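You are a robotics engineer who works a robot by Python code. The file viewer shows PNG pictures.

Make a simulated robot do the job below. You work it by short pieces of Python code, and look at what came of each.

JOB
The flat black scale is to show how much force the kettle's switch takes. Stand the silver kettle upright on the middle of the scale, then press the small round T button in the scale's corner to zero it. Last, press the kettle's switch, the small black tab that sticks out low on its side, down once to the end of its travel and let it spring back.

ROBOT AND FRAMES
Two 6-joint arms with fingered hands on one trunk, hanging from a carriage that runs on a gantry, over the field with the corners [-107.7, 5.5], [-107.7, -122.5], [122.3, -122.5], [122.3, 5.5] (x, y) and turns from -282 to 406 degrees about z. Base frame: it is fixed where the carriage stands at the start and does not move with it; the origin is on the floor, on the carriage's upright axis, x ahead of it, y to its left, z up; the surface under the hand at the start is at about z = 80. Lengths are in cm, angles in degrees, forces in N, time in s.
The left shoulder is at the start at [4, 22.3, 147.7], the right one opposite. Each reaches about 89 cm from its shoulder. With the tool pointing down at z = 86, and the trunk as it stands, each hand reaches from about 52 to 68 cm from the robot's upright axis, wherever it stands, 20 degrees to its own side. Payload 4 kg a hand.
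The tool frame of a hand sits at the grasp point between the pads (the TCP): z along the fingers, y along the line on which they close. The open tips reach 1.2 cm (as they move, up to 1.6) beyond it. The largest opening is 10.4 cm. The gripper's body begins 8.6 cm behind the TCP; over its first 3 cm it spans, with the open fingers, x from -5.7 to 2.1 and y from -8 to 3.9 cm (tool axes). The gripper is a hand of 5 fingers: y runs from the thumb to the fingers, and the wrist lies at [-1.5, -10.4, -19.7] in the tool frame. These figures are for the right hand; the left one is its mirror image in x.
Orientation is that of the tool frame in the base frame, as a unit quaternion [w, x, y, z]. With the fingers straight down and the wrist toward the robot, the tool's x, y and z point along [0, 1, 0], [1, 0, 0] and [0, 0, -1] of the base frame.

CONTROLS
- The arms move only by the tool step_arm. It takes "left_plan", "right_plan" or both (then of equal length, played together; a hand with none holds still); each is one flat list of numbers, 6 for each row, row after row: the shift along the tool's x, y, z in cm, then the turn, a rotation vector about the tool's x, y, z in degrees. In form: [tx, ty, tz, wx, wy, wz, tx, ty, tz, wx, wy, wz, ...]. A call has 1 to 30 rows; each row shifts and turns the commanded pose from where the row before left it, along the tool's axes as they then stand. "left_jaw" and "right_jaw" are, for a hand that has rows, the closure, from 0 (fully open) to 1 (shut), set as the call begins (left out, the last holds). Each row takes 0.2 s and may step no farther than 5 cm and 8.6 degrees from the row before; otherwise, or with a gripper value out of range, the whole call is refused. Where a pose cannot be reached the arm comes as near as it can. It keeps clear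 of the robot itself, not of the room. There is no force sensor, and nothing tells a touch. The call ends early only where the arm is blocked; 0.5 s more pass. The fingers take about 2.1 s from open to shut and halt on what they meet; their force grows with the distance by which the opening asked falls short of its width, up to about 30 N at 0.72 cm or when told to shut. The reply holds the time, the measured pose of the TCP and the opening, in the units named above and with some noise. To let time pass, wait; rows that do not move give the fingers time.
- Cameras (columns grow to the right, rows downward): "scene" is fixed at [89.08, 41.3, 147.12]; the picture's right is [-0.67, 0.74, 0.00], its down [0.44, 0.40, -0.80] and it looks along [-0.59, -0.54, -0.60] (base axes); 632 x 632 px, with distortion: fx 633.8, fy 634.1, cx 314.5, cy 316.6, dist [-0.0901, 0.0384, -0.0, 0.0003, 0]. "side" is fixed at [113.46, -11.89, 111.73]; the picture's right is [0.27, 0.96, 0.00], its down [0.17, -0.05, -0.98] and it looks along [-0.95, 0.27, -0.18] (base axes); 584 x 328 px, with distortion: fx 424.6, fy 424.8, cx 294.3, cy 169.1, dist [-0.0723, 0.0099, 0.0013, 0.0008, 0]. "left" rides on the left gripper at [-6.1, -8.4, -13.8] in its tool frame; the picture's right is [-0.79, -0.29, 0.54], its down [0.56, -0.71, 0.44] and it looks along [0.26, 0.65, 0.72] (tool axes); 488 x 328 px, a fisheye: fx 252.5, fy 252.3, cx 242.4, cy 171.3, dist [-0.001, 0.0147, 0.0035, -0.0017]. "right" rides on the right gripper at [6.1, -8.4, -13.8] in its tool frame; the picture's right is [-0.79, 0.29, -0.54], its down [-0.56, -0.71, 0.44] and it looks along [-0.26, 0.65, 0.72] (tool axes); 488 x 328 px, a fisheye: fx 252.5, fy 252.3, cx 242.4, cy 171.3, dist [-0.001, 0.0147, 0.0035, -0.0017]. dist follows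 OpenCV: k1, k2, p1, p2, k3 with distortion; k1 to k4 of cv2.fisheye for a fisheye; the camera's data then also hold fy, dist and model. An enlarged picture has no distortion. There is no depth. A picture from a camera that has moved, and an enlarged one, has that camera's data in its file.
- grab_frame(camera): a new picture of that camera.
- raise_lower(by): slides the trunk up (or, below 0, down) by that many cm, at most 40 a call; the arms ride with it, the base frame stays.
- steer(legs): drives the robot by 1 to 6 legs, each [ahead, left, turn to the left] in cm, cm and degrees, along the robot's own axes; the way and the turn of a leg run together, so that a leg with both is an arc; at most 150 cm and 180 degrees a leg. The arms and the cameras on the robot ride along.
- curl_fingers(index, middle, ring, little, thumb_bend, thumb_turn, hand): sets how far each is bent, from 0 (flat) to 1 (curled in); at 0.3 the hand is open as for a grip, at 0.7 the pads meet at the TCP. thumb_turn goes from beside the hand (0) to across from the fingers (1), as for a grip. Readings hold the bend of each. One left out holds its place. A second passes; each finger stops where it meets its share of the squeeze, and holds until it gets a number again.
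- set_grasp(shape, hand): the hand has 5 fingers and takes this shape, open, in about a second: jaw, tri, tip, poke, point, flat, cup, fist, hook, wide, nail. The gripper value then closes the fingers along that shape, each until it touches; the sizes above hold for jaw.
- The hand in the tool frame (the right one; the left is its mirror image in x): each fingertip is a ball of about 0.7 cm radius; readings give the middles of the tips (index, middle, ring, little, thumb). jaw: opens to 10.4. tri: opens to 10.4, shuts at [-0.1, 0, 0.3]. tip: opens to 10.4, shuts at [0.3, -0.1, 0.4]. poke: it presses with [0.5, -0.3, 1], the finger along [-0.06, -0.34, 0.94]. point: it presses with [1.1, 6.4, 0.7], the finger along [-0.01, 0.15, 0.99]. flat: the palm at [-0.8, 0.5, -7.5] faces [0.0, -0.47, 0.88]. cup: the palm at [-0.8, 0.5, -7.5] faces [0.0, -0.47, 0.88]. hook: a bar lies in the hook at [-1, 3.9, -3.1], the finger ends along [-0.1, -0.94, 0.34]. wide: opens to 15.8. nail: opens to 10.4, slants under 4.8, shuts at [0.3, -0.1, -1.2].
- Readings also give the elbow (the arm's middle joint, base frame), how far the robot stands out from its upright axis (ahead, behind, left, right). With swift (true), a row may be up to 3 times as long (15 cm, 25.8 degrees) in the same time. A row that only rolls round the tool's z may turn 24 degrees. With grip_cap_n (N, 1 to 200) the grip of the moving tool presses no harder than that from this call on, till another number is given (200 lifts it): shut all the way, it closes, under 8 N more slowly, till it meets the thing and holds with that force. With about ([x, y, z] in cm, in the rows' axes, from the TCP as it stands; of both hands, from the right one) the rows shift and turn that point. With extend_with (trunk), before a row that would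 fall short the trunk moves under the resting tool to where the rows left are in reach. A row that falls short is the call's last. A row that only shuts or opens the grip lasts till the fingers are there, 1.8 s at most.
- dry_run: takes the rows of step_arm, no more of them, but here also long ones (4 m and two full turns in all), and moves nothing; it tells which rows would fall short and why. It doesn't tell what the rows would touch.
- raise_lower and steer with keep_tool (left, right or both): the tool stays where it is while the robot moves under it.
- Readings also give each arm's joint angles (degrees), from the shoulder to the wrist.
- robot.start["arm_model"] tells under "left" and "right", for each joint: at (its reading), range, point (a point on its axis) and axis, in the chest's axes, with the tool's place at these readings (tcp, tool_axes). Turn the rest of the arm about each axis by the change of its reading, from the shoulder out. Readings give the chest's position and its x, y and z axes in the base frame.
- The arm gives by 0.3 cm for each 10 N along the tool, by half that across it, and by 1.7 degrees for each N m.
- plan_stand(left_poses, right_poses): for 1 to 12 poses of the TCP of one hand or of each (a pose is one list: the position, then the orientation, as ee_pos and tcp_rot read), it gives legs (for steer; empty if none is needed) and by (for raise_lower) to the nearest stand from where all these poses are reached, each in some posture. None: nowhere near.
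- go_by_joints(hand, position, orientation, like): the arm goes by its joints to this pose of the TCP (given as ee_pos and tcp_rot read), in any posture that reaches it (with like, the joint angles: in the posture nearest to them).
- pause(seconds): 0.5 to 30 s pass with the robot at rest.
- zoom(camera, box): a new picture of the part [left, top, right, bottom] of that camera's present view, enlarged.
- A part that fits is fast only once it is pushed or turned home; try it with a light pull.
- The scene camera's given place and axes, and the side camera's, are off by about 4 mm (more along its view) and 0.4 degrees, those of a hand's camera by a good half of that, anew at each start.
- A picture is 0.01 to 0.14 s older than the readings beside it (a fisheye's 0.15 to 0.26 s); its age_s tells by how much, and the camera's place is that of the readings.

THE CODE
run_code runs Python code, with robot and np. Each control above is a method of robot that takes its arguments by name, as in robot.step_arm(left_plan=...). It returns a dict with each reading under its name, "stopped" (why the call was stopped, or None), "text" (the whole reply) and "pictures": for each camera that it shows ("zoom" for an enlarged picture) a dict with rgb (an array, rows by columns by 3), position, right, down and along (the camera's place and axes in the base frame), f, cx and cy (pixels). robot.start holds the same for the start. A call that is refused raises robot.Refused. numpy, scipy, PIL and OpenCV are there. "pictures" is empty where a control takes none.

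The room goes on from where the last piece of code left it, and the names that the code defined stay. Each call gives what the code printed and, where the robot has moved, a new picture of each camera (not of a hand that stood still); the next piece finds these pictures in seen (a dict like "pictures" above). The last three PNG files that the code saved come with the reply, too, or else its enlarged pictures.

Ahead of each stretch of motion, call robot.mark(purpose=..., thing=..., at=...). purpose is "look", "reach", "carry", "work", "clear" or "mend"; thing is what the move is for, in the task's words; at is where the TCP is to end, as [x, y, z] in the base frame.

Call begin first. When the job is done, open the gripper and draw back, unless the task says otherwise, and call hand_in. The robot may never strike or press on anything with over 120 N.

Request:
begin()

```text
The code runs in /workdir/runs/start0.
time: 0.0
left_ee_pos: [53.44, 31.93, 102.6]
left_tcp_rot: [0.001, 0.706, 0.708, 0.0]
left_opening: 10.37
left_shape: jaw
left_bend: [0.3, 0.3, 0.3, 0.3, 0.3, 0.98]
left_fingertips: [[-1.09, 5.83, 0.3], [1.0, 5.88, 0.37], [3.05, 5.89, 0.04], [5.49, 5.51, -1.82], [-0.01, -5.87, 0.2]]
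left_joint angles: [9.9, 8.6, 0.0, 99.9, 7.9, -72.7, 1.6]
left_elbow: [12.66, 27.69, 114.78]
right_ee_pos: [58.35, -25.06, 100.08]
right_tcp_rot: [0.001, 0.707, 0.707, 0.0]
right_opening: 10.34
right_shape: jaw
right_bend: [0.3, 0.3, 0.3, 0.3, 0.3, 0.98]
right_fingertips: [[1.09, 5.8, 0.33], [-0.93, 5.92, 0.44], [-3.15, 5.93, 0.07], [-5.53, 5.53, -1.79], [0.02, -5.86, 0.19]]
right_joint angles: [17.4, -2.8, 0.0, 85.5, -2.9, -65.8, 0.2]
right_elbow: [17.3, -20.51, 115.94]
trunk travel left (down, up): [-65.0, 15.0]
robot x, y, heading: [-0.29, -0.27, 0.0]
stands out: [66.0, 9.4, 38.1, 31.3]
chest position: [0.06, 0.04, 147.73]
chest axes: [[1.0, 0.0, 0.0], [0.0, 1.0, 0.0], [0.0, 0.0, 1.0]]
at 0 s; pictures: scene, right, left, side
```

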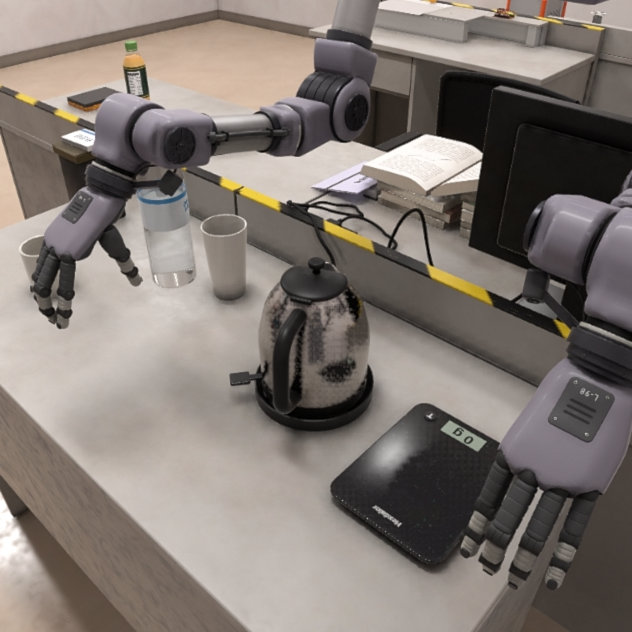

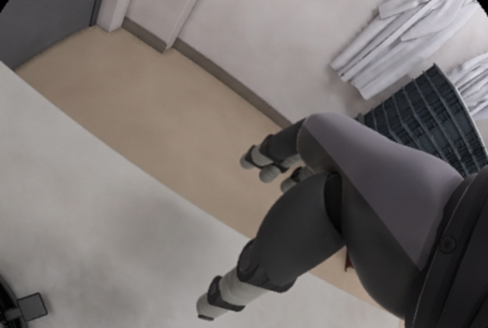

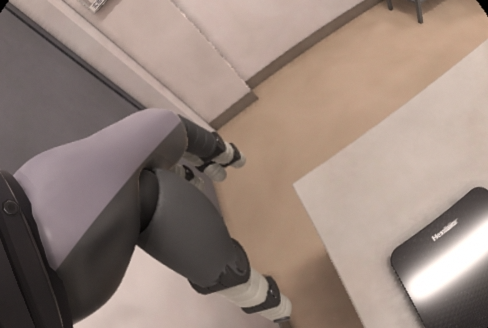

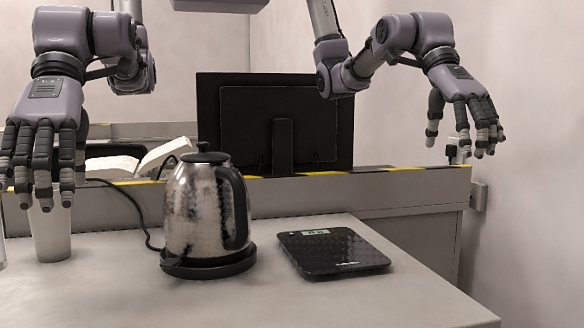

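```python
import json
from PIL import Image
print({k:(v if k not in('pictures',) else None) for k,v in robot.start.items()})
for c,p in robot.start['pictures'].items():
    print(c,{k:v for k,v in p.items() if k!='rgb'})
Z={}
Z['k1']=robot.zoom(camera='scene',box=[215,245,405,435])['pictures']['zoom']
Z['s1']=robot.zoom(camera='scene',box=[320,390,510,580])['pictures']['zoom']
Z['k2']=robot.zoom(camera='side',box=[135,130,295,290])['pictures']['zoom']
for k,p in Z.items(): print(k,p['rgb'].shape,{kk:v for kk,v in p.items() if kk!='rgb'})
```

```text
{'stopped': None, 'text': 'time: 0.0\nleft_ee_pos: [53.44, 31.93, 102.6]\nleft_tcp_rot: [0.001, 0.706, 0.708, 0.0]\nleft_opening: 10.37\nleft_shape: jaw\nleft_bend: [0.3, 0.3, 0.3, 0.3, 0.3, 0.98]\nleft_fingertips: [[-1.09, 5.83, 0.3], [1.0, 5.88, 0.37], [3.05, 5.89, 0.04], [5.49, 5.51, -1.82], [-0.01, -5.87, 0.2]]\nleft_joint angles: [9.9, 8.6, 0.0, 99.9, 7.9, -72.7, 1.6]\nleft_elbow: [12.66, 27.69, 114.78]\nright_ee_pos: [58.35, -25.06, 100.08]\nright_tcp_rot: [0.001, 0.707, 0.707, 0.0]\nright_opening: 10.34\nright_shape: jaw\nright_bend: [0.3, 0.3, 0.3, 0.3, 0.3, 0.98]\nright_fingertips: [[1.09, 5.8, 0.33], [-0.93, 5.92, 0.44], [-3.15, 5.93, 0.07], [-5.53, 5.53, -1.79], [0.02, -5.86, 0.19]]\nright_joint angles: [17.4, -2.8, 0.0, 85.5, -2.9, -65.8, 0.2]\nright_elbow: [17.3, -20.51, 115.94]\ntrunk travel left (down, up): [-65.0, 15.0]\nrobot x, y, heading: [-0.29, -0.27, 0.0]\nstands out: [66.0, 9.4, 38.1, 31.3]\nchest position: [0.06, 0.04, 147.73]\nchest axes: [[1.0, 0.0, 0.0], [0.0, 1.0, 0.0], [0.0, 0.0, 1.0]]', 'time': 0.0, 'left_ee_pos': [53.44, 31.93, 102.6], 'left_tcp_rot': [0.001, 0.706, 0.708, 0.0], 'left_opening': 10.37, 'left_shape': 'jaw', 'left_bend': [0.3, 0.3, 0.3, 0.3, 0.3, 0.98], 'left_fingertips': [[-1.09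, 5.83, 0.3], [1.0, 5.88, 0.37], [3.05, 5.89, 0.04], [5.49, 5.51, -1.82], [-0.01, -5.87, 0.2]], 'left_joint angles': [9.9, 8.6, 0.0, 99.9, 7.9, -72.7, 1.6], 'left_elbow': [12.66, 27.69, 114.78], 'right_ee_pos': [58.35, -25.06, 100.08], 'right_tcp_rot': [0.001, 0.707, 0.707, 0.0], 'right_opening': 10.34, 'right_shape': 'jaw', 'right_bend': [0.3, 0.3, 0.3, 0.3, 0.3, 0.98], 'right_fingertips': [[1.09, 5.8, 0.33], [-0.93, 5.92, 0.44], [-3.15, 5.93, 0.07], [-5.53, 5.53, -1.79], [0.02, -5.86, 0.19]], 'right_joint angles': [17.4, -2.8, 0.0, 85.5, -2.9, -65.8, 0.2], 'right_elbow': [17.3, -20.51, 115.94], 'trunk travel left (down, up)': [-65.0, 15.0], 'robot x, y, heading': [-0.29, -0.27, 0.0], 'stands out': [66.0, 9.4, 38.1, 31.3], 'chest position': [0.06, 0.04, 147.73], 'chest axes': [[1.0, 0.0, 0.0], [0.0, 1.0, 0.0], [0.0, 0.0, 1.0]], 'pictures': None, 'arm_model': {'left': {'at': [9.92, 8.57, 0.0, 99.89, 7.93, -72.68, 1.61], 'range': [[-66.0, 170.0], [-23.0, 147.0], [0.0, 0.0], [2.0, 144.0], [-164.0, 164.0], [-115.0, 115.0], [-172.0, 172.0]], 'point': [[4.0, 15.24, 0.0], [4.0, 22.3, 0.0], [5.76, 23.84, -10.05], [12.84, 27.42, -33.0], [23.16, 27.62, -32.48], [43.06, 33.33, -25.3], [46.38, 33.34, -29.69]], 'axis': [[0.0, -1.0, 0.0], [0.9851, 0.0, 0.1722], [0.0, 0.0, 0.0], [0.0256, -0.9888, -0.1467], [-0.9412, 0.0256, -0.337], [-0.0211, -0.9996, -0.017], [-0.6022, -0.0009, 0.7983]], 'slides': [False, False, False, False, False, False, False], 'tcp': [53.52, 31.85, -45.02], 'tool_axes': [[-0.0014, 1.0, 0.0001], [1.0, 0.0014, 0.0005], [0.0005, 0.0001, -1.0]]}, 'right': {'at': [17.36, -2.82, 0.0, 85.47, -2.91, -65.83, 0.25], 'range': [[-66.0, 170.0], [-23.0, 147.0], [0.0, 0.0], [2.0, 144.0], [-164.0, 164.0], [-115.0, 115.0], [-172.0, 172.0]], 'point': [[4.0, -15.23, 0.0], [4.0, -22.3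, 0.0], [7.08, -21.79, -9.84], [17.14, -20.6, -31.9], [27.45, -20.42, -32.65], [47.95, -26.59, -27.97], [51.26, -26.59, -32.36]], 'axis': [[0.0, -1.0, 0.0], [-0.9544, 0.0, -0.2984], [0.0, 0.0, 0.0], [0.0147, -0.9988, -0.047], [0.975, 0.0039, 0.2222], [0.0034, -1.0, 0.0025], [0.6019, 0.0001, -0.7986]], 'slides': [False, False, False, False, False, False, False], 'tcp': [58.4, -25.09, -47.69], 'tool_axes': [[0.0, 1.0, 0.0001], [1.0, 0.0, 0.0001], [0.0001, 0.0001, -1.0]]}}}
scene {'position': array([ 89.08,  41.3 , 147.12]), 'right': array([-0.6711,  0.7414,  0.    ]), 'down': array([ 0.4447,  0.4025, -0.8001]), 'along': array([-0.5932, -0.5369, -0.5999]), 'f': 633.8, 'cx': 314.5, 'cy': 316.6, 'fy': 634.1, 'dist': array([-0.0901,  0.0384, -0.    ,  0.0003,  0.    ]), 'model': 'radial', 'age_s': 0.072}
right {'position': array([ 50.11, -19.25, 113.86]), 'right': array([ 0.2902, -0.7892,  0.5412]), 'down': array([-0.7067, -0.5581, -0.4349]), 'along': array([ 0.6453, -0.2563, -0.7197]), 'f': 252.5, 'cx': 242.4, 'cy': 171.3, 'fy': 252.3, 'dist': array([-0.001 ,  0.0147,  0.0035, -0.0017]), 'model': 'fisheye', 'age_s': 0.186}
left {'position': array([ 45.24,  25.73, 116.52]), 'right': array([-0.2881, -0.7895, -0.542 ]), 'down': array([-0.7061,  0.5575, -0.4367]), 'along': array([ 0.6469,  0.2568, -0.7181]), 'f': 252.5, 'cx': 242.4, 'cy': 171.3, 'fy': 252.3, 'dist': array([-0.001 ,  0.0147,  0.0035, -0.0017]), 'model': 'fisheye', 'age_s': 0.169}
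side {'position': array([113.46, -11.89, 111.73]), 'right': array([0.2718, 0.9624, 0.    ]), 'down': array([ 0.1717, -0.0485, -0.984 ]), 'along': array([-0.9469,  0.2674, -0.1784]), 'f': 424.6, 'cx': 294.3, 'cy': 169.1, 'fy': 424.8, 'dist': array([-0.0723,  0.0099,  0.0013,  0.0008,  0.    ]), 'model': 'radial', 'age_s': 0.066}
k1 (632, 632, 3) {'position': array([ 89.08,  41.3 , 147.12]), 'right': array([-0.6711,  0.7414,  0.    ]), 'down': array([ 0.4447,  0.4025, -0.8001]), 'along': array([-0.5932, -0.5369, -0.5999]), 'f': 2097.1, 'cx': 330.9, 'cy': 237.8, 'age_s': 0.072}
s1 (632, 632, 3) {'position': array([ 89.08,  41.3 , 147.12]), 'right': array([-0.6711,  0.7414,  0.    ]), 'down': array([ 0.4447,  0.4025, -0.8001]), 'along': array([-0.5932, -0.5369, -0.5999]), 'f': 2046.7, 'cx': -15.7, 'cy': -237.4, 'age_s': 0.072}
k2 (327, 584, 3) {'position': array([113.46, -11.89, 111.73]), 'right': array([0.2718, 0.9624, 0.    ]), 'down': array([ 0.1717, -0.0485, -0.984 ]), 'along': array([-0.9469,  0.2674, -0.1784]), 'f': 856.2, 'cx': 454.5, 'cy': 79.8, 'age_s': 0.066}
at 0 s; pictures: 002_zoom.png, 003_zoom.png, 004_zoom.png
```

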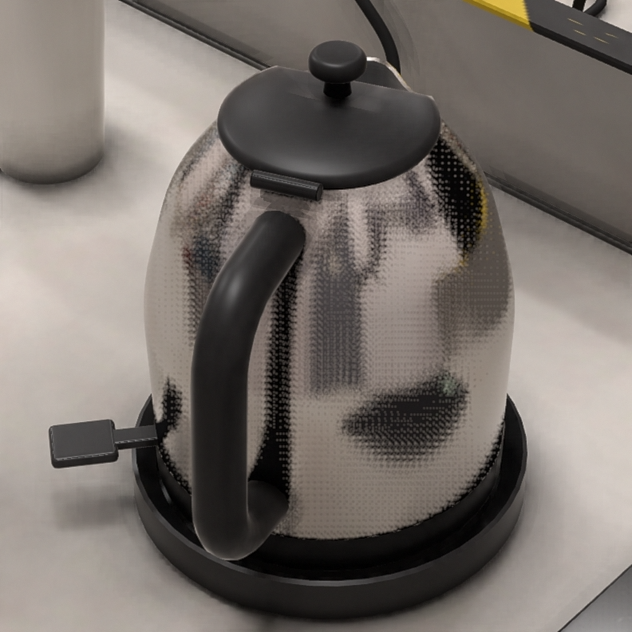

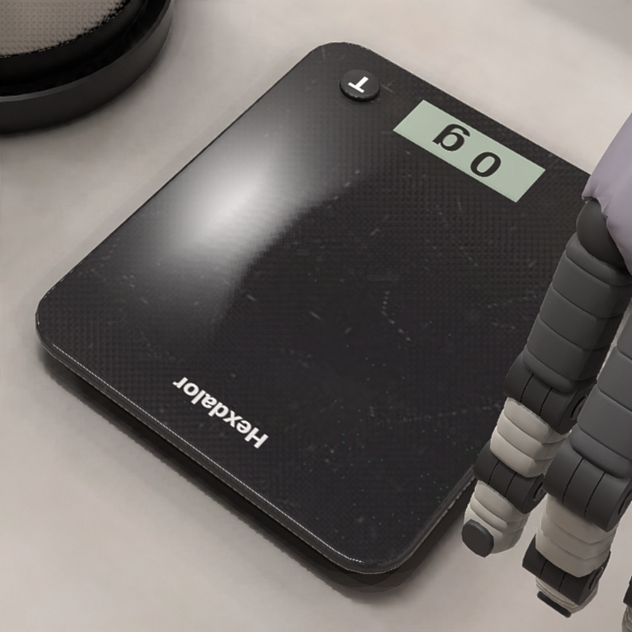

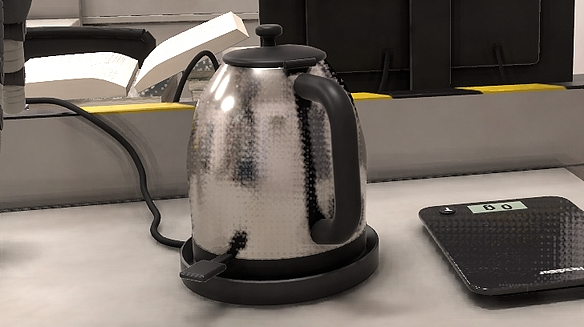

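```python
import cv2
from scipy.spatial.transform import Rotation as Rot
def ray(p,u,v):
    fy=p.get('fy',p['f'])
    if 'dist' in p and p.get('model')=='fisheye':
        K=np.array([[p['f'],0,p['cx']],[0,fy,p['cy']],[0,0,1.]])
        x,y=cv2.fisheye.undistortPoints(np.array([[[u,v]]],float),K,np.array(p['dist'],float))[0,0]
    elif 'dist' in p:
        K=np.array([[p['f'],0,p['cx']],[0,fy,p['cy']],[0,0,1.]])
        x,y=cv2.undistortPoints(np.array([[[u,v]]],float),K,np.array(p['dist'],float))[0,0]
    else:
        x=(u-p['cx'])/p['f']; y=(v-p['cy'])/fy
    d=x*np.array(p['right'])+y*np.array(p['down'])+np.array(p['along'])
    return np.array(p['position'],float),d/np.linalg.norm(d)
def proj(p,X):
    X=np.atleast_2d(np.array(X,float))-np.array(p['position'])
    c=np.stack([X@p['right'],X@p['down'],X@p['along']],1)
    fy=p.get('fy',p['f'])
    K=np.array([[p['f'],0,p['cx']],[0,fy,p['cy']],[0,0,1.]])
    if 'dist' in p and p.get('model')=='fisheye':
        return cv2.fisheye.projectPoints(c[None],np.zeros(3),np.zeros(3),K,np.array(p['dist'],float))[0][0]
    D=np.array(p['dist'],float) if 'dist' in p else np.zeros(5)
    return cv2.projectPoints(c,np.zeros(3),np.zeros(3),K,D)[0][:,0]
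def onz(p,u,v,z):
    o,d=ray(p,u,v); return o+d*(z-o[2])/d[2]
def tri(*obs):
    A=np.zeros((3,3));b=np.zeros(3);R=[]
    for p,u,v in obs:
        o,d=ray(p,u,v);M=np.eye(3)-np.outer(d,d);A+=M;b+=M@o;R.append((o,M))
    X=np.linalg.solve(A,b)
    return X.round(2),[round(float(np.linalg.norm(M@(X-o))),2) for o,M in R]
Z['k3']=robot.zoom(camera='side',box=[150,205,270,285])['pictures']['zoom']
Z['k4']=robot.zoom(camera='side',box=[155,135,275,215])['pictures']['zoom']
Z['s2']=robot.zoom(camera='side',box=[270,210,400,290])['pictures']['zoom']
for k in ['k3','k4','s2']: print(k,Z[k]['rgb'].shape,Z[k]['f'])
```

```text
k3 (327, 584, 3) 1707.8
k4 (327, 584, 3) 1722.7
s2 (327, 584, 3) 1715.2
at 0 s; pictures: 005_zoom.png, 006_zoom.png, 007_zoom.png
```

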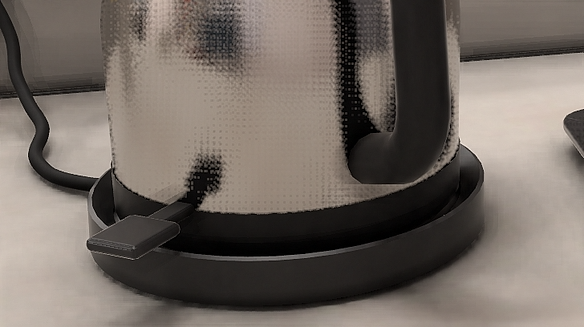

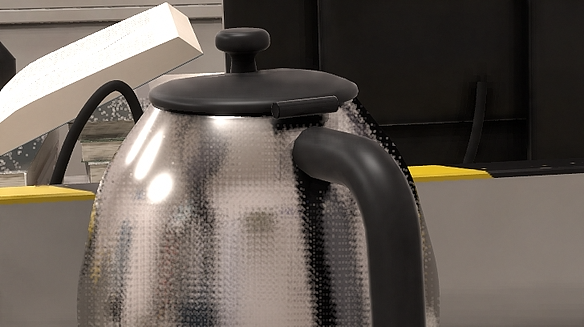

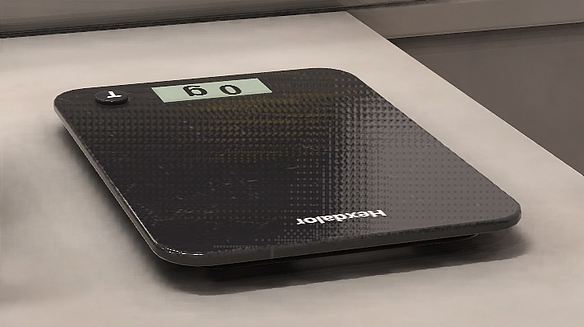

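```python
k1,k2,k3,k4,s1,s2=[Z[k] for k in ['k1','k2','k3','k4','s1','s2']]
print('knob top',tri((k1,337,56),(k4,242,32)))
print('hinge L',tri((k1,252,180),(k4,275,110)))
print('hinge R',tri((k1,322,192),(k4,337,103)))
print('tab corners')
print(tri((k1,50,426),(k3,87,238)))
print(tri((k1,53,460),(k3,136,245)))
print(tri((k1,117,451),(k3,179,223)))
print(tri((k1,113,419),(k3,132,215)))
print('stem root',tri((k1,157,433),(k3,182,204)))
print('T',tri((s1,359,83),(s2,112,96)))
print('disp',tri((s1,423,100),(s2,152,87)),tri((s1,546,168),(s2,257,79)),tri((s1,517,202),(s2,273,92)),tri((s1,393,131),(s2,164,102)))
print('logo',tri((s1,265,443),(s2,384,213)),tri((s1,176,381),(s2,297,222)))
print('handle top root',tri((k1,283,225),(k4,313,152)))
print('handle low root',tri((k1,265,505),(k3,370,160)))
print('handle low corner',tri((k1,225,555),(k3,420,178)))
Z['k5']=robot.zoom(camera='scene',box=[220,340,330,450])['pictures']['zoom']
Z['k6']=robot.zoom(camera='scene',box=[255,250,365,360])['pictures']['zoom']
Z['s3']=robot.zoom(camera='scene',box=[400,385,510,495])['pictures']['zoom']
```

```text
knob top (array([ 35.5 ,  -7.01, 102.52]), [0.3, 0.3])
hinge L (array([41.4 , -6.15, 99.91]), [0.28, 0.28])
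hinge R (array([40.25, -3.47, 99.95]), [0.24, 0.24])
tab corners
(array([ 45.45, -15.28,  84.23]), [0.31, 0.31])
(array([ 46.94, -13.4 ,  84.33]), [0.29, 0.29])
(array([ 44.62, -11.76,  84.2 ]), [0.22, 0.22])
(array([ 43.19, -13.58,  84.14]), [0.29, 0.29])
stem root (array([ 42.43, -11.53,  84.08]), [0.32, 0.32])
T (array([30.99, 10.82, 82.22]), [0.23, 0.23])
disp (array([29.82, 13.37, 82.07]), [0.26, 0.26]) (array([29.65, 19.33, 81.96]), [0.21, 0.21]) (array([32.09, 19.36, 82.  ]), [0.24, 0.24]) (array([32.15, 13.34, 82.  ]), [0.28, 0.28])
logo (array([48.4 , 18.41, 81.91]), [0.23, 0.23]) (array([48.48, 14.32, 81.99]), [0.25, 0.25])
handle top root (array([41.13, -4.7 , 98.12]), [0.14, 0.14])
handle low root (array([43.63, -3.69, 85.64]), [0.36, 0.36])
handle low corner (array([47.39, -2.24, 86.23]), [0.16, 0.16])
at 0 s; pictures: 008_zoom.png, 009_zoom.png, 010_zoom.png
```

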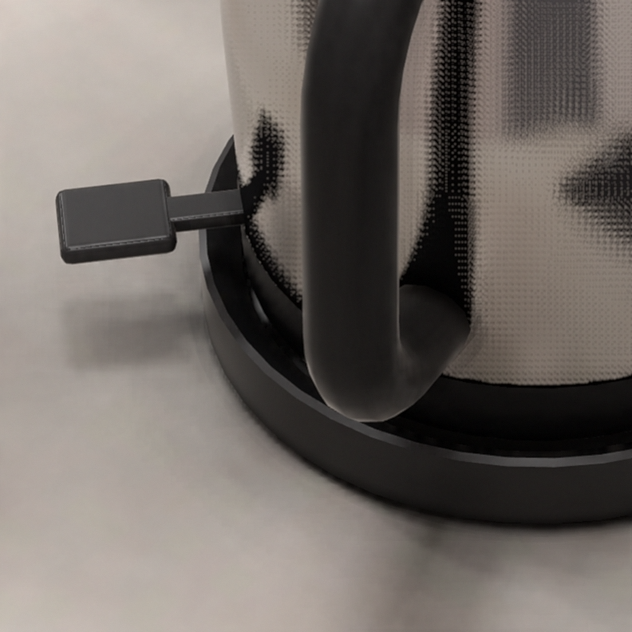

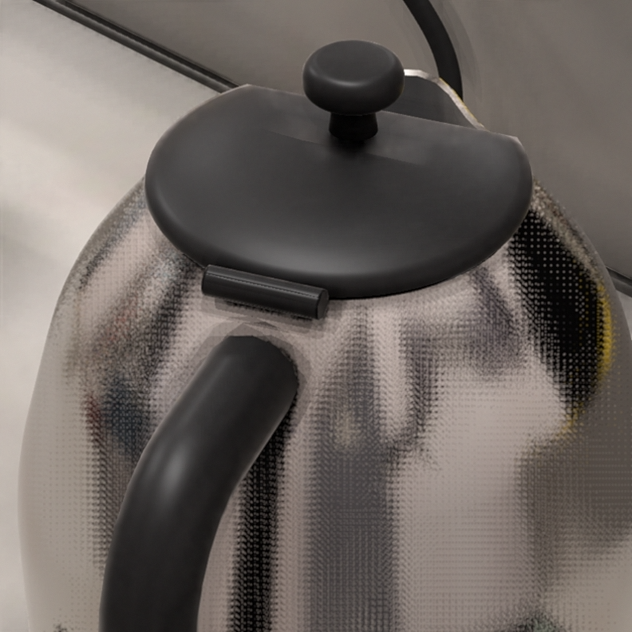

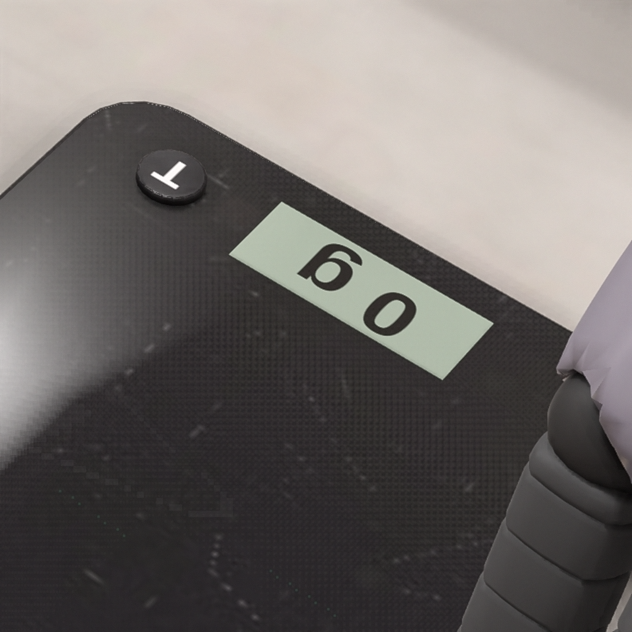

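```python
k5,k6,s3=Z['k5'],Z['k6'],Z['s3']
print('scale edges scene')
for uv in [(60,283),(150,196),(290,64),(360,48),(480,112),(585,170),(60,355),(200,457),(335,560),(410,553),(465,485)]:
    print(uv,onz(s1,*uv,82).round(2))
print('scale edges side')
for uv in [(57,110),(100,172),(148,236),(200,255),(350,238),(490,222),(510,197),(430,131),(360,79),(300,68),(200,78),(90,88)]:
    print(uv,onz(s2,*uv,82).round(2))
print('T',onz(s3,171,173,82.3).round(2),onz(s3,137,173,82.3).round(2),onz(s3,205,175,82.3).round(2))
print('base rim scene z82')
for uv in [(136,470),(150,530),(200,562),(300,583),(400,577),(480,540),(525,470),(515,415)]:
    print(uv,onz(k1,*uv,82).round(2))
print('base rim side z82')
for uv in [(89,205),(130,232),(200,251),(280,256),(380,246),(450,222),(483,185)]:
    print(uv,onz(k3,*uv,82).round(2))
print('base bottom z80')
for uv in [(150,545),(200,590),(320,617),(400,607),(480,565)]:
    print(uv,onz(k1,*uv,80).round(2))
for uv in [(130,283),(200,301),(280,306),(380,295),(450,268)]:
    print(uv,onz(k3,*uv,80).round(2))
# plane of the handle
C=np.array([35.6,-7.0]);ang=np.radians(22);hd=np.array([np.cos(ang),np.sin(ang),0]);hn=np.array([-np.sin(ang),np.cos(ang),0])
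def onplane(p,u,v,off=0):
    o,d=ray(p,u,v);P0=np.array([*C,0])+off*hn;t=((P0-o)@hn)/(d@hn);X=o+t*d
    return round(float((X-P0)@hd),2),round(float(X[2]),2)
print('handle centerline side')
for uv in [(313,152),(350,160),(385,190),(394,240),(396,300)]: print(onplane(k4,*uv))
for uv in [(418,10),(422,80),(422,140),(405,160),(370,160)]: print(onplane(k3,*uv))
print('handle centerline scene')
for uv in [(283,225),(255,260),(228,305),(219,350),(219,420),(221,500),(228,530),(265,505)]: print(onplane(k1,*uv))
```

```text
scale edges scene
(60, 283) [48.15  8.3  82.  ]
(150, 196) [42.24  8.15 82.  ]
(290, 64) [32.11  8.01 82.  ]
(360, 48) [29.19  9.75 82.  ]
(480, 112) [28.97 15.78 82.  ]
(585, 170) [28.89 20.78 82.  ]
(60, 355) [50.76 10.52 82.  ]
(200, 457) [50.74 17.22 82.  ]
(335, 560) [50.87 23.22 82.  ]
(410, 553) [48.88 25.02 82.  ]
(465, 485) [45.25 25.01 82.  ]
scale edges side
(57, 110) [31.22  7.64 82.  ]
(100, 172) [40.12  7.56 82.  ]
(148, 236) [47.73  7.64 82.  ]
(200, 255) [50.16  9.17 82.  ]
(350, 238) [50.26 15.81 82.  ]
(490, 222) [50.34 22.31 82.  ]
(510, 197) [48.04 24.5  82.  ]
(430, 131) [39.29 24.78 82.  ]
(360, 79) [30.82 24.69 82.  ]
(300, 68) [28.14 22.25 82.  ]
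(200, 78) [28.29 16.36 82.  ]
(90, 88) [28.29 10.16 82.  ]
T [31.29 11.11 82.3 ] [31.86 10.47 82.3 ] [30.77 11.78 82.3 ]
base rim scene z82
(136, 470) [ 43.53 -11.78  82.  ]
(150, 530) [45.75 -8.57 82.  ]
(200, 562) [45.65 -5.58 82.  ]
(300, 583) [43.68 -1.56 82.  ]
(400, 577) [40.56  1.35 82.  ]
(480, 540) [36.56  2.5  82.  ]
(525, 470) [31.76  1.22 82.  ]
(515, 415) [29.13 -1.41 82.  ]
base rim side z82
(89, 205) [ 35.3  -15.83  82.  ]
(130, 232) [ 39.07 -13.99  82.  ]
(200, 251) [ 42.03 -11.09  82.  ]
(280, 256) [43.5  -7.83 82.  ]
(380, 246) [43.6 -3.6 82. ]
(450, 222) [41.78 -0.25 82.  ]
(483, 185) [37.76  2.01 82.  ]
base bottom z80
(150, 545) [45.07 -9.42 80.  ]
(200, 590) [45.51 -5.83 80.  ]
(320, 617) [43.17 -0.89 80.  ]
(400, 607) [40.42  1.29 80.  ]
(480, 565) [36.15  2.27 80.  ]
(130, 283) [ 39.94 -14.09  80.  ]
(200, 301) [ 42.64 -11.2   80.  ]
(280, 306) [44.06 -7.95 80.  ]
(380, 295) [44.13 -3.73 80.  ]
(450, 268) [42.19 -0.35 80.  ]
handle centerline side
(5.93, 98.22)
(9.11, 98.36)
(11.89, 97.58)
(12.5, 95.66)
(12.54, 93.21)
(12.65, 93.41)
(12.83, 90.54)
(12.72, 87.97)
(11.3, 86.7)
(8.3, 85.82)
handle centerline scene
(5.73, 97.75)
(8.68, 98.14)
(11.42, 97.98)
(12.41, 96.56)
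(12.68, 93.28)
(12.82, 89.18)
(12.26, 87.0)
(8.32, 84.81)
at 0 s; pictures: none, as the robot has not moved
```

```python
Z['h1']=robot.zoom(camera='scene',box=[10,160,190,340])['pictures']['zoom']
Z['h2']=robot.zoom(camera='side',box=[385,45,545,165])['pictures']['zoom']
Z['h3']=robot.zoom(camera='side',box=[0,115,160,215])['pictures']['zoom']
Z['h4']=robot.zoom(camera='scene',box=[452,440,632,620])['pictures']['zoom']
def Rq(q): return Rot.from_quat([q[1],q[2],q[3],q[0]]).as_matrix()
def qR(R):
    x,y,z,w=Rot.from_matrix(R).as_quat(); return [w,x,y,z]
def tips(r,h): return np.array(r[h+'_ee_pos'])+np.array(r[h+'_fingertips'])@Rq(r[h+'_tcp_rot']).T
def overlay(p,pts,name=None,col=(255,0,0),rad=None,img=None):
    im=(p['rgb'] if img is None else img).copy()
    for X,uv in zip(np.atleast_2d(pts),proj(p,pts)):
        if not np.all(np.abs(uv)<5000): continue
        r=1 if rad is None else int(round(rad*p['f']/((X-p['position'])@p['along'])))
        cv2.circle(im,(int(round(uv[0])),int(round(uv[1]))),max(r,1),col,1)
    if name: Image.fromarray(im).save(name)
    return im
st=robot.start
a=overlay(Z['h1'],tips(st,'right'),rad=.7);b=overlay(Z['h4'],tips(st,'left'),rad=.7)
Image.fromarray(np.hstack([a,b])).save('a.png')
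a=overlay(Z['h2'],tips(st,'left'),rad=.7);b=overlay(Z['h3'],tips(st,'right'),rad=.7)
Image.fromarray(np.vstack([a,b])).resize((1168,1308)).save('b.png')
```

```text
at 0 s; pictures: a.png, b.png
```

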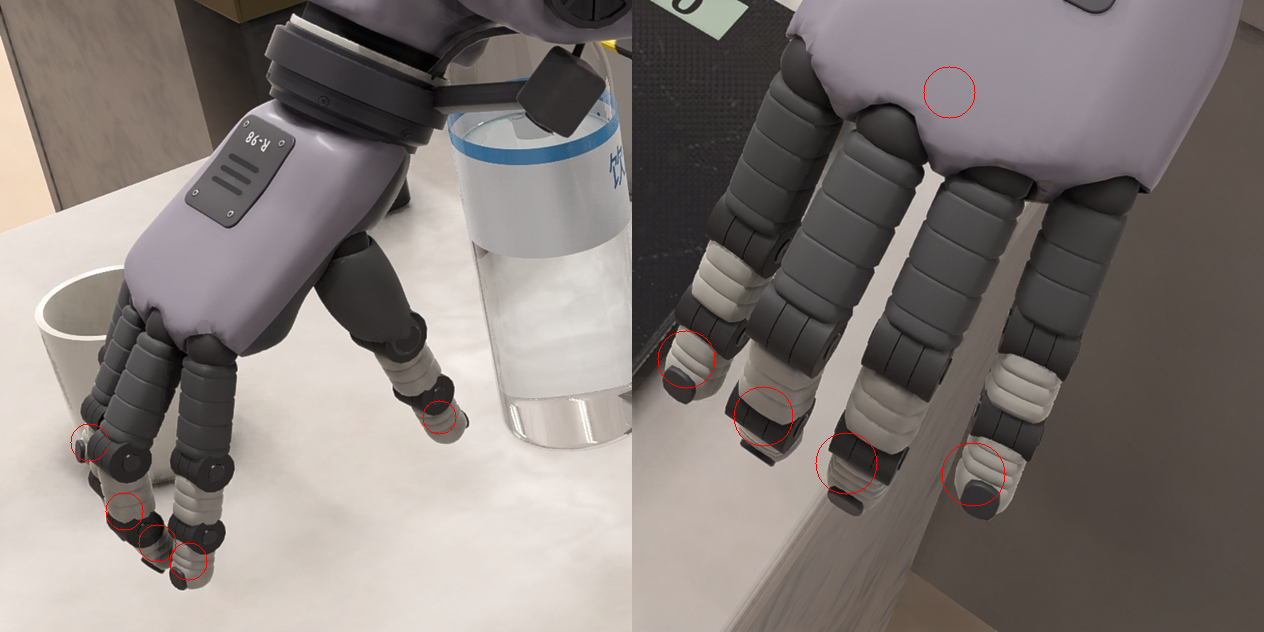

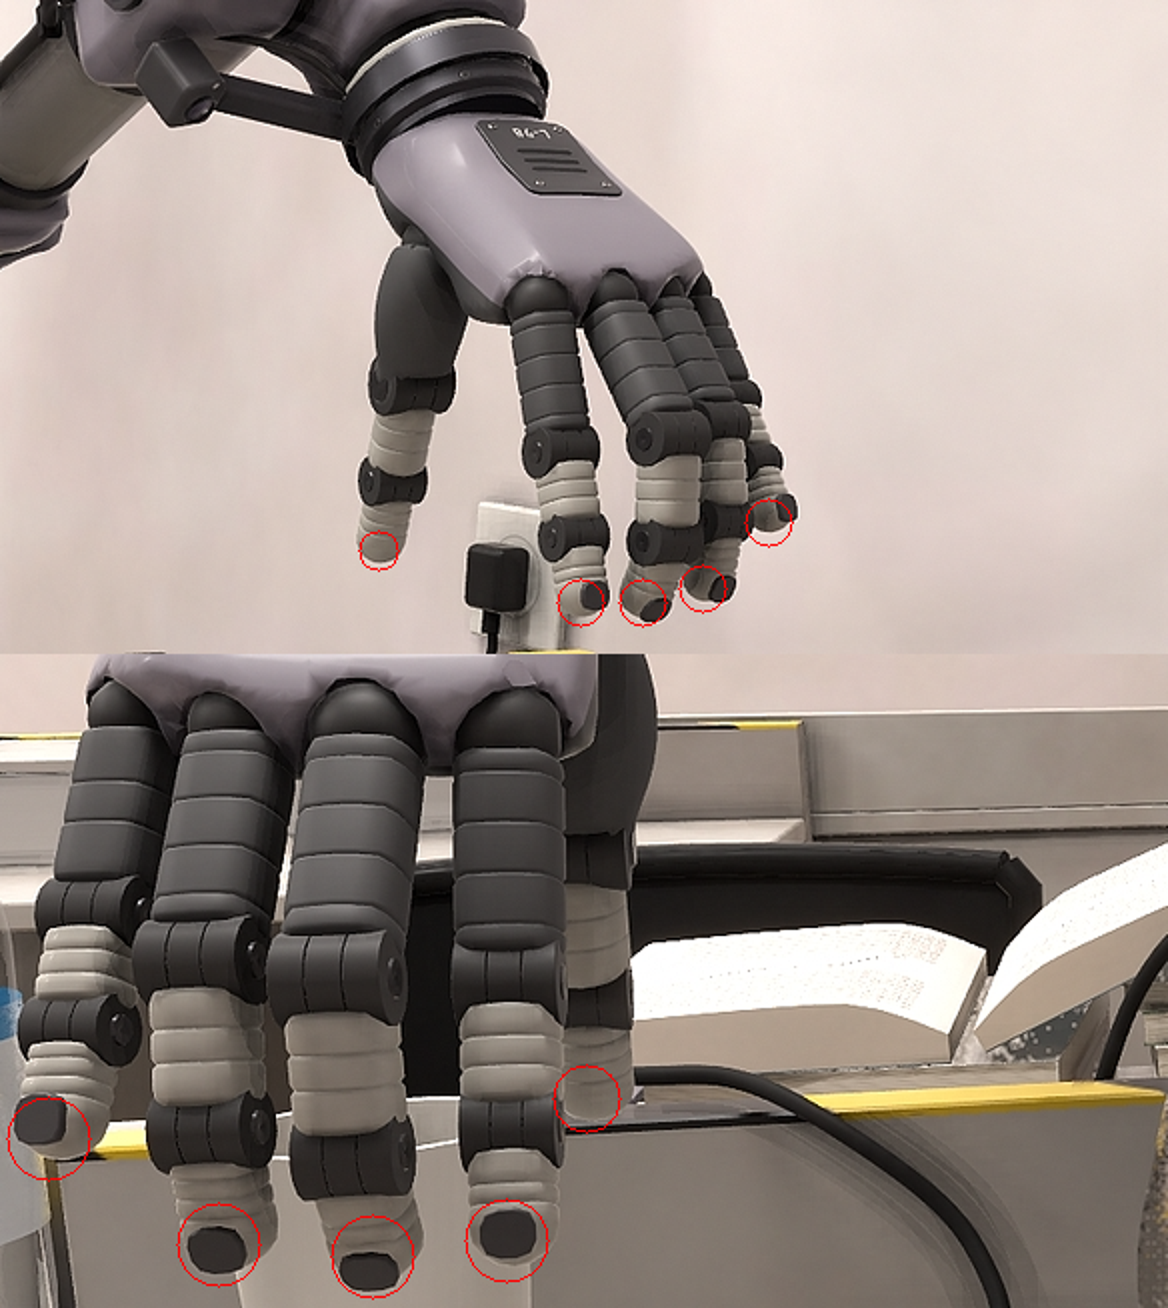

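```python
h1,h2,h3=Z['h1'],Z['h2'],Z['h3']
Rr=Rq(st['right_tcp_rot']);Pr=np.array(st['right_ee_pos'])
def T(o): return ((o[0]-Pr)@Rr).round(2),o[1]
print('idx MCP',T(tri((h1,212,352),(h3,255,35))))
print('idx PIP',T(tri((h1,216,470),(h3,281,160))))
print('idx DIP',T(tri((h1,208,538),(h3,280,243))))
print('mid PIP',T(tri((h1,131,464),(h3,197,160))))
print('mid MCP',T(tri((h1,160,330),(h3,182,33))))
def onx(p,u,v,x):
    o,d=ray(p,u,v);o=(o-Pr)@Rr;d=d@Rr;return (o+d*(x-o[0])/d[0]).round(2)
for n,uv,x in [('thumb MCP',(402,345),.8),('thumb IP',(432,395),.7),('thumb base',(350,245),0),('palm pad',(270,347),1.8),('palm pad2',(292,315),1.8),('palm edge',(330,262),2),('heel',(400,190),1.5)]:
    print(n,onx(h1,*uv,x))
sc=st['pictures']['scene'];sd=st['pictures']['side']
print('monitor TL',tri((sc,491,85),(sd,196,72)))
print('monitor BL',tri((sc,470,245),(sd,198,168)))
for n,uv in [('cup',(229,290)),('bottle',(173,278)),('mug',(42,290)),('table corner',(440,700)),('edge1',(0,388)),('edge2',(240,630)),('edge3',(490,630)),('far',(0,230)),('part1',(540,385)),('part2',(260,250))]:
    print(n,onz(sc,*uv,80).round(1))
for n,uv in [('corner near',(501,319)),('corner far',(347,212))]: print(n,onz(sd,*uv,80).round(1))
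print('cup top',tri((sc,224,225),(sd,46,195)))
print('part top',tri((sc,490,297),(sd,300,172)))
Image.fromarray(st['pictures']['right']['rgb']).resize((976,656)).save('a.png')
```

```text
idx MCP (array([ 1.5 ,  3.14, -7.94]), [0.36, 0.36])
idx PIP (array([ 2.16,  4.38, -3.77]), [0.26, 0.26])
idx DIP (array([ 2.04,  5.26, -1.09]), [0.17, 0.17])
mid PIP (array([ 0.14,  6.44, -4.16]), [0.28, 0.28])
mid MCP (array([-0.63,  3.81, -8.16]), [0.26, 0.26])
thumb MCP [ 0.8  -4.52 -4.1 ]
thumb IP [ 0.7  -5.4  -1.37]
thumb base [ 0.   -3.73 -8.45]
palm pad [ 1.8   1.07 -6.96]
palm pad2 [ 1.8  -0.02 -7.8 ]
palm edge [ 2.   -1.79 -9.29]
heel [  1.5   -5.35 -10.61]
monitor TL (array([ -4.78,  -5.84, 117.2 ]), [0.0, 0.0])
monitor BL (array([-3.61, -5.31, 90.14]), [1.53, 1.53])
cup [ 27.3 -36.2  80. ]
bottle [ 31.8 -47.4  80. ]
mug [ 51.3 -62.9  80. ]
table corner [61.4 33.1 80. ]
edge1 [ 69.5 -42.8  80. ]
edge2 [69.8 13.  80. ]
edge3 [51.8 33.2 80. ]
far [ 45.8 -92.   80. ]
part1 [12.3 19.2 80. ]
part2 [ 13.3 -42.4  80. ]
corner near [68.9 31.5 80. ]
corner far [11.2 31.7 80. ]
cup top (array([ 26.45, -36.83,  92.96]), [0.22, 0.22])
part top (array([22.14, 13.52, 95.99]), [2.66, 2.66])
at 0 s; pictures: a.png
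```

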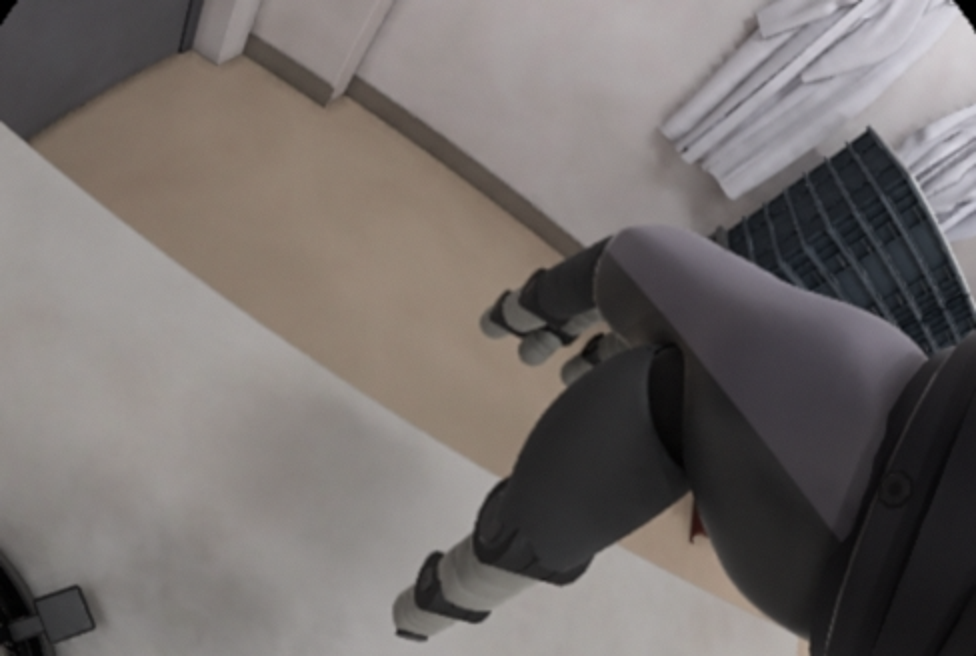

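```python
Z['r1']=robot.zoom(camera='right',box=[0,268,90,328])['pictures']['zoom']
Z['l1']=robot.zoom(camera='left',box=[380,180,488,290])['pictures']['zoom']
Z['s4']=robot.zoom(camera='scene',box=[325,465,435,575])['pictures']['zoom']
for k in ['r1','l1','s4']: print(k,Z[k]['rgb'].shape,{kk:v for kk,v in Z[k].items() if kk!='rgb'})
```

```text
r1 (488, 488, 3) {'position': array([ 50.11, -19.25, 113.86]), 'right': array([ 0.2902, -0.7892,  0.5412]), 'down': array([-0.7067, -0.5581, -0.4349]), 'along': array([ 0.6453, -0.2563, -0.7197]), 'f': 493.4, 'cx': 847.6, 'cy': -144.7, 'age_s': 0.186}
l1 (488, 488, 3) {'position': array([ 45.24,  25.73, 116.52]), 'right': array([-0.2881, -0.7895, -0.542 ]), 'down': array([-0.7061,  0.5575, -0.4367]), 'along': array([ 0.6469,  0.2568, -0.7181]), 'f': 488.3, 'cx': -296.0, 'cy': 44.9, 'age_s': 0.169}
s4 (632, 632, 3) {'position': array([ 89.08,  41.3 , 147.12]), 'right': array([-0.6711,  0.7414,  0.    ]), 'down': array([ 0.4447,  0.4025, -0.8001]), 'along': array([-0.5932, -0.5369, -0.5999]), 'f': 3524.7, 'cx': -54.0, 'cy': -829.2, 'age_s': 0.072}
at 0 s; pictures: 015_zoom.png, 016_zoom.png, 017_zoom.png
```

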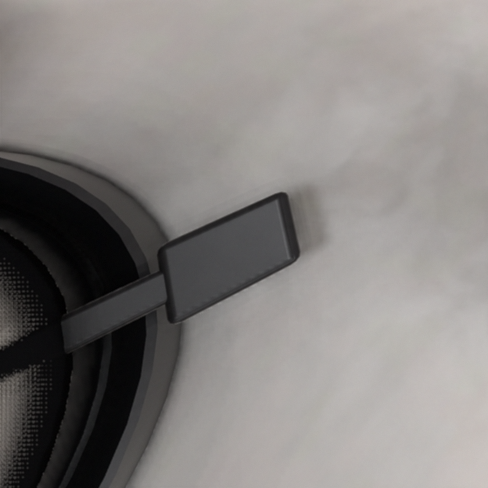

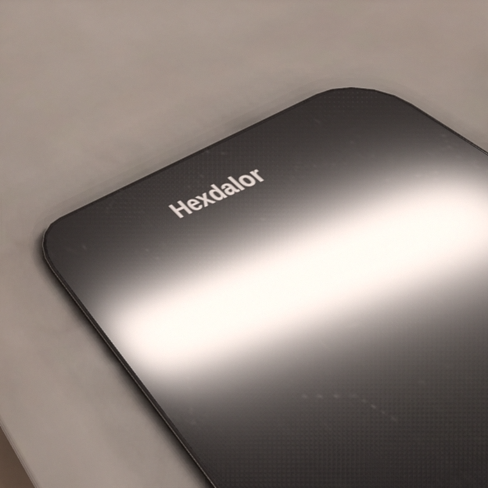

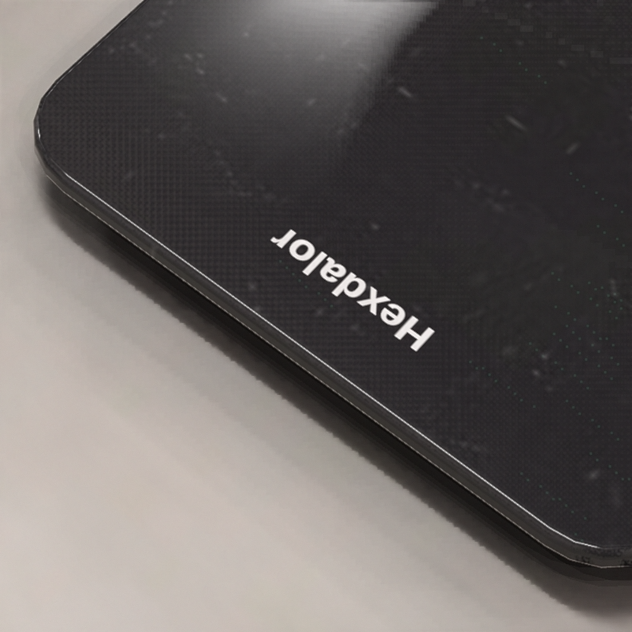

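```python
from scipy.optimize import least_squares
r1,l1,s4,h4=Z['r1'],Z['l1'],Z['s4'],Z['h4']
def adj(p,d):
    q=dict(p);R=Rot.from_rotvec(np.radians(d[3:6])).as_matrix()
    q['position']=np.array(p['position'])+d[:3]
    for k in('right','down','along'): q[k]=R@np.array(p[k])
    return q
OBS={ 'A':[('sc',k5,57,192),('sd',k3,87,238),('r',r1,294,258)],
 'B':[('sc',k5,62,251),('sd',k3,136,245),('r',r1,280,193)],
 'C':[('sc',k5,173,237),('sd',k3,179,223),('r',r1,161,249)],
 'D':[('sc',k5,166,179),('sd',k3,132,215),('r',r1,172,322)],
 'H0':[('sc',s4,434,333),('l',l1,176,219),('sd',s2,383,209)],
 'H1':[('sc',s4,418,352),('l',l1,169,207),('sd',s2,387,216)],
 'r1':[('sc',s4,271,241),('l',l1,262,167),('sd',s2,296,223)],
 'T':[('sc',s3,171,173),('sd',s2,112,96)],
 'd1':[('sc',s3,281,202),('sd',s2,152,87)],'d2':[('sc',s3,493,324),('sd',s2,257,79)],'d3':[('sc',s3,443,379),('sd',s2,273,92)],'d4':[('sc',s3,229,254),('sd',s2,164,102)],
 'knob':[('sc',k6,353,64),('sd',k4,242,32)],'hR':[('sc',k6,323,304),('sd',k4,337,103)]}
tr,tl=tips(st,'right'),tips(st,'left')
KN=[('sc',h1,192,566,tr[0]),('sc',h1,445,420,tr[4]),('sc',h4,53,370,tl[0]),('sc',h4,360,483,tl[3]),
 ('sd',h2,191,270,tl[4]),('sd',h2,291,297,tl[0]),('sd',h2,323,299,tl[1]),('sd',h2,355,291,tl[2]),('sd',h2,386,256,tl[3]),
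 ('sd',h3,254,290,tr[0]),('sd',h3,186,300,tr[1]),('sd',h3,111,292,tr[2]),('sd',h3,30,233,tr[3])]
cams=['sc','sd','r','l'];names=list(OBS)
def perp(p,u,v,X):
    o,d=ray(p,u,v);w=X-o;return w-d*(w@d)
def res(x):
    D={c:x[6*i:6*i+6] for i,c in enumerate(cams)};out=[]
    for c in cams:
        s=1 if c in('sc','sd') else .55
        out+=list(D[c][:3]/(.35*s))+list(D[c][3:]/(.3*s))
    for i,n in enumerate(names):
        X=x[24+3*i:27+3*i]
        for c,p,u,v in OBS[n]: out+=list(perp(adj(p,D[c]),u,v,X)/.06)
    for c,p,u,v,X in KN: out+=list(perp(adj(p,D[c]),u,v,X)/.15)
    return np.array(out)
x0=np.concatenate([np.zeros(24)]+[tri(*[o[1:] for o in OBS[n]])[0] for n in names])
s=least_squares(res,x0);print(s.cost)
DC={c:s.x[6*i:6*i+6] for i,c in enumerate(cams)}
for c in cams: print(c,DC[c].round(2))
PT={n:s.x[24+3*i:27+3*i] for i,n in enumerate(names)}
for n in names: print(n,PT[n].round(2))
SC=lambda p:adj(p,DC['sc']);SD=lambda p:adj(p,DC['sd'])
zs=np.mean([PT[n][2] for n in['H0','H1','r1','d1','d2','d3','d4']]);print('zs',zs)
for uv in [(60,283),(150,196),(290,64),(360,48),(480,112),(585,170),(60,355),(200,457),(335,560),(410,553),(465,485)]: print(onz(SC(s1),*uv,zs).round(2),end=' ')
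print()
for uv in [(57,110),(100,172),(148,236),(200,255),(350,238),(490,222),(510,197),(430,131),(360,79),(300,68),(200,78),(90,88)]: print(onz(SD(s2),*uv,zs).round(2),end=' ')
```

```text
20.32251928743592
sc [-0.09 -0.08 -0.1  -0.24  0.05  0.1 ]
sd [ 0.08  0.15  0.05 -0.07 -0.26  0.22]
r [-0.08  0.48  0.17  0.2   0.05 -0.01]
l [ 0.05  0.08 -0.15  0.07 -0.01  0.01]
A [ 45.45 -15.6   84.11]
B [ 46.9  -13.74  84.19]
C [ 44.66 -12.09  84.07]
D [ 43.23 -13.91  84.04]
H0 [48.19 18.17 81.87]
H1 [48.76 18.08 81.79]
r1 [48.65 13.91 81.88]
T [30.86 10.49 81.98]
d1 [29.72 13.02 81.85]
d2 [29.63 18.98 81.73]
d3 [32.03 19.01 81.79]
d4 [32.03 13.   81.79]
knob [ 35.33  -7.33 102.42]
hR [40.27 -3.76 99.84]
zs 81.81394159930764
[47.89  7.74 81.81] [41.96  7.57 81.81] [31.77  7.41 81.81] [28.84  9.16 81.81] [28.63 15.22 81.81] [28.57 20.25 81.81] [50.52  9.98 81.81] [50.5  16.72 81.81] [50.63 22.75 81.81] [48.64 24.54 81.81] [44.99 24.53 81.81] 
[31.78  7.34 81.81] [40.55  7.32 81.81] [48.05  7.45 81.81] [50.45  8.98 81.81] [50.53 15.6  81.81] [50.6  22.08 81.81] [48.33 24.24 81.81] [39.7  24.44 81.81] [31.38 24.26 81.81] [28.75 21.82 81.81] [28.9  15.98 81.81] [28.9   9.82 81.81]
at 0 s; pictures: none, as the robot has not moved
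```

```python
def line2d(p,u,v):
    o,d=ray(p,u,v);n=np.array([-d[1],d[0]]);n/=np.linalg.norm(n);return n,n@o[:2]
def circ(obs):
    A=[];b=[]
    for p,u,v,s in obs:
        n,c=line2d(p,u,v);A.append([n[0],n[1],s]);b.append(c)
    x=np.linalg.lstsq(np.array(A),np.array(b),rcond=None)[0];return x.round(2),(np.array(A)@x-b).round(2)
print('body',circ([(SC(k1),144,320,1),(SC(k1),516,300,-1),(SD(k3),104,80,1),(SD(k3),460,80,-1)]))
print('base',circ([(SC(k1),133,465,1),(SC(k1),527,455,-1),(SD(k3),88,205,1),(SD(k3),484,185,-1)]))
print('bar',circ([(SC(k5),301,150,1),(SC(k5),398,150,-1),(SD(k3),392,20,1),(SD(k3),446,20,-1)]))
print('bar',circ([(SC(k5),303,250,1),(SC(k5),399,250,-1),(SD(k3),395,90,1),(SD(k3),450,90,-1)]))
print('bar',circ([(SC(k5),307,50,1),(SC(k5),401,50,-1),(SD(k4),368,270,1),(SD(k4),422,270,-1)]))
```

```text
body (array([36.22, -7.  ,  8.03]), array([-0.03,  0.03,  0.03, -0.03]))
base (array([36.25, -6.99,  9.02]), array([ 0.01, -0.  , -0.  ,  0.01]))
bar (array([47.51, -2.37,  1.07]), array([ 0.01, -0.01, -0.01,  0.01]))
bar (array([47.66, -2.32,  1.09]), array([ 0.01, -0.01, -0.01,  0.01]))
bar (array([47.2 , -2.42,  1.04]), array([ 0.03, -0.03, -0.03,  0.03]))
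at 0 s; pictures: none, as the robot has not moved
```

```python
C=np.array([36.23,-7.0]);ang=np.radians(22.4);hd=np.array([np.cos(ang),np.sin(ang),0]);hn=np.array([-np.sin(ang),np.cos(ang),0])
def prof(p,u,v):
    o,d=ray(p,u,v);t=((C-o[:2])@d[:2])/(d[:2]@d[:2]);X=o+t*d;return round(float(np.linalg.norm(X[:2]-C)),2),round(float(X[2]),2)
print([prof(SD(k4),*uv) for uv in [(150,103),(125,140),(100,185),(84,240),(77,300)]])
print([prof(SD(k3),*uv) for uv in [(101,10),(104,80),(109,150),(113,185)]])
print('handle centerline side')
print([onplane(SD(k4),*uv) for uv in [(313,152),(350,160),(385,190),(394,240),(396,300)]])
print([onplane(SD(k3),*uv) for uv in [(418,10),(422,80),(422,140),(405,160),(370,160)]])
print([onplane(SC(k1),*uv) for uv in [(283,225),(255,260),(228,305),(219,350),(219,420),(221,500),(228,530),(265,505)]])
HP=[(5.5,97.9),(7.5,98),(9.3,97.7),(10.7,96.9),(11.6,95.5),(12,93.5),(12.25,91),(12.3,88.5),(12.1,87),(11.2,86),(9.8,85.6),(8,85.6)]
def hpts(C,hd,dz=0): return np.array([np.array([*C,z+dz])+r*hd for r,z in HP])
Z['k7']=robot.zoom(camera='side',box=[195,160,265,260])['pictures']['zoom']
ims=[overlay(SC(k1),hpts(C,hd),rad=1.08),overlay(SD(k4),hpts(C,hd),rad=1.08),overlay(SD(k3),hpts(C,hd),rad=1.08)]
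Image.fromarray(ims[0]).save('a.png');Image.fromarray(np.vstack(ims[1:])).resize((1168,1308)).save('b.png')
```

```text
[(4.46, 99.53), (5.59, 97.95), (6.74, 96.02), (7.54, 93.63), (7.98, 90.95)]
[(7.96, 91.15), (8.0, 87.91), (7.97, 84.61), (7.88, 82.94)]
handle centerline side
[(5.42, 97.94), (8.59, 98.09), (11.35, 97.31), (11.96, 95.39), (12.0, 92.94)]
[(12.1, 93.14), (12.28, 90.26), (12.17, 87.69), (10.76, 86.41), (7.77, 85.53)]
[(5.27, 98.14), (8.25, 98.54), (11.0, 98.41), (12.0, 97.02), (12.3, 93.79), (12.45, 89.75), (11.91, 87.6), (7.96, 85.4)]
at 0 s; pictures: a.png, b.png
```

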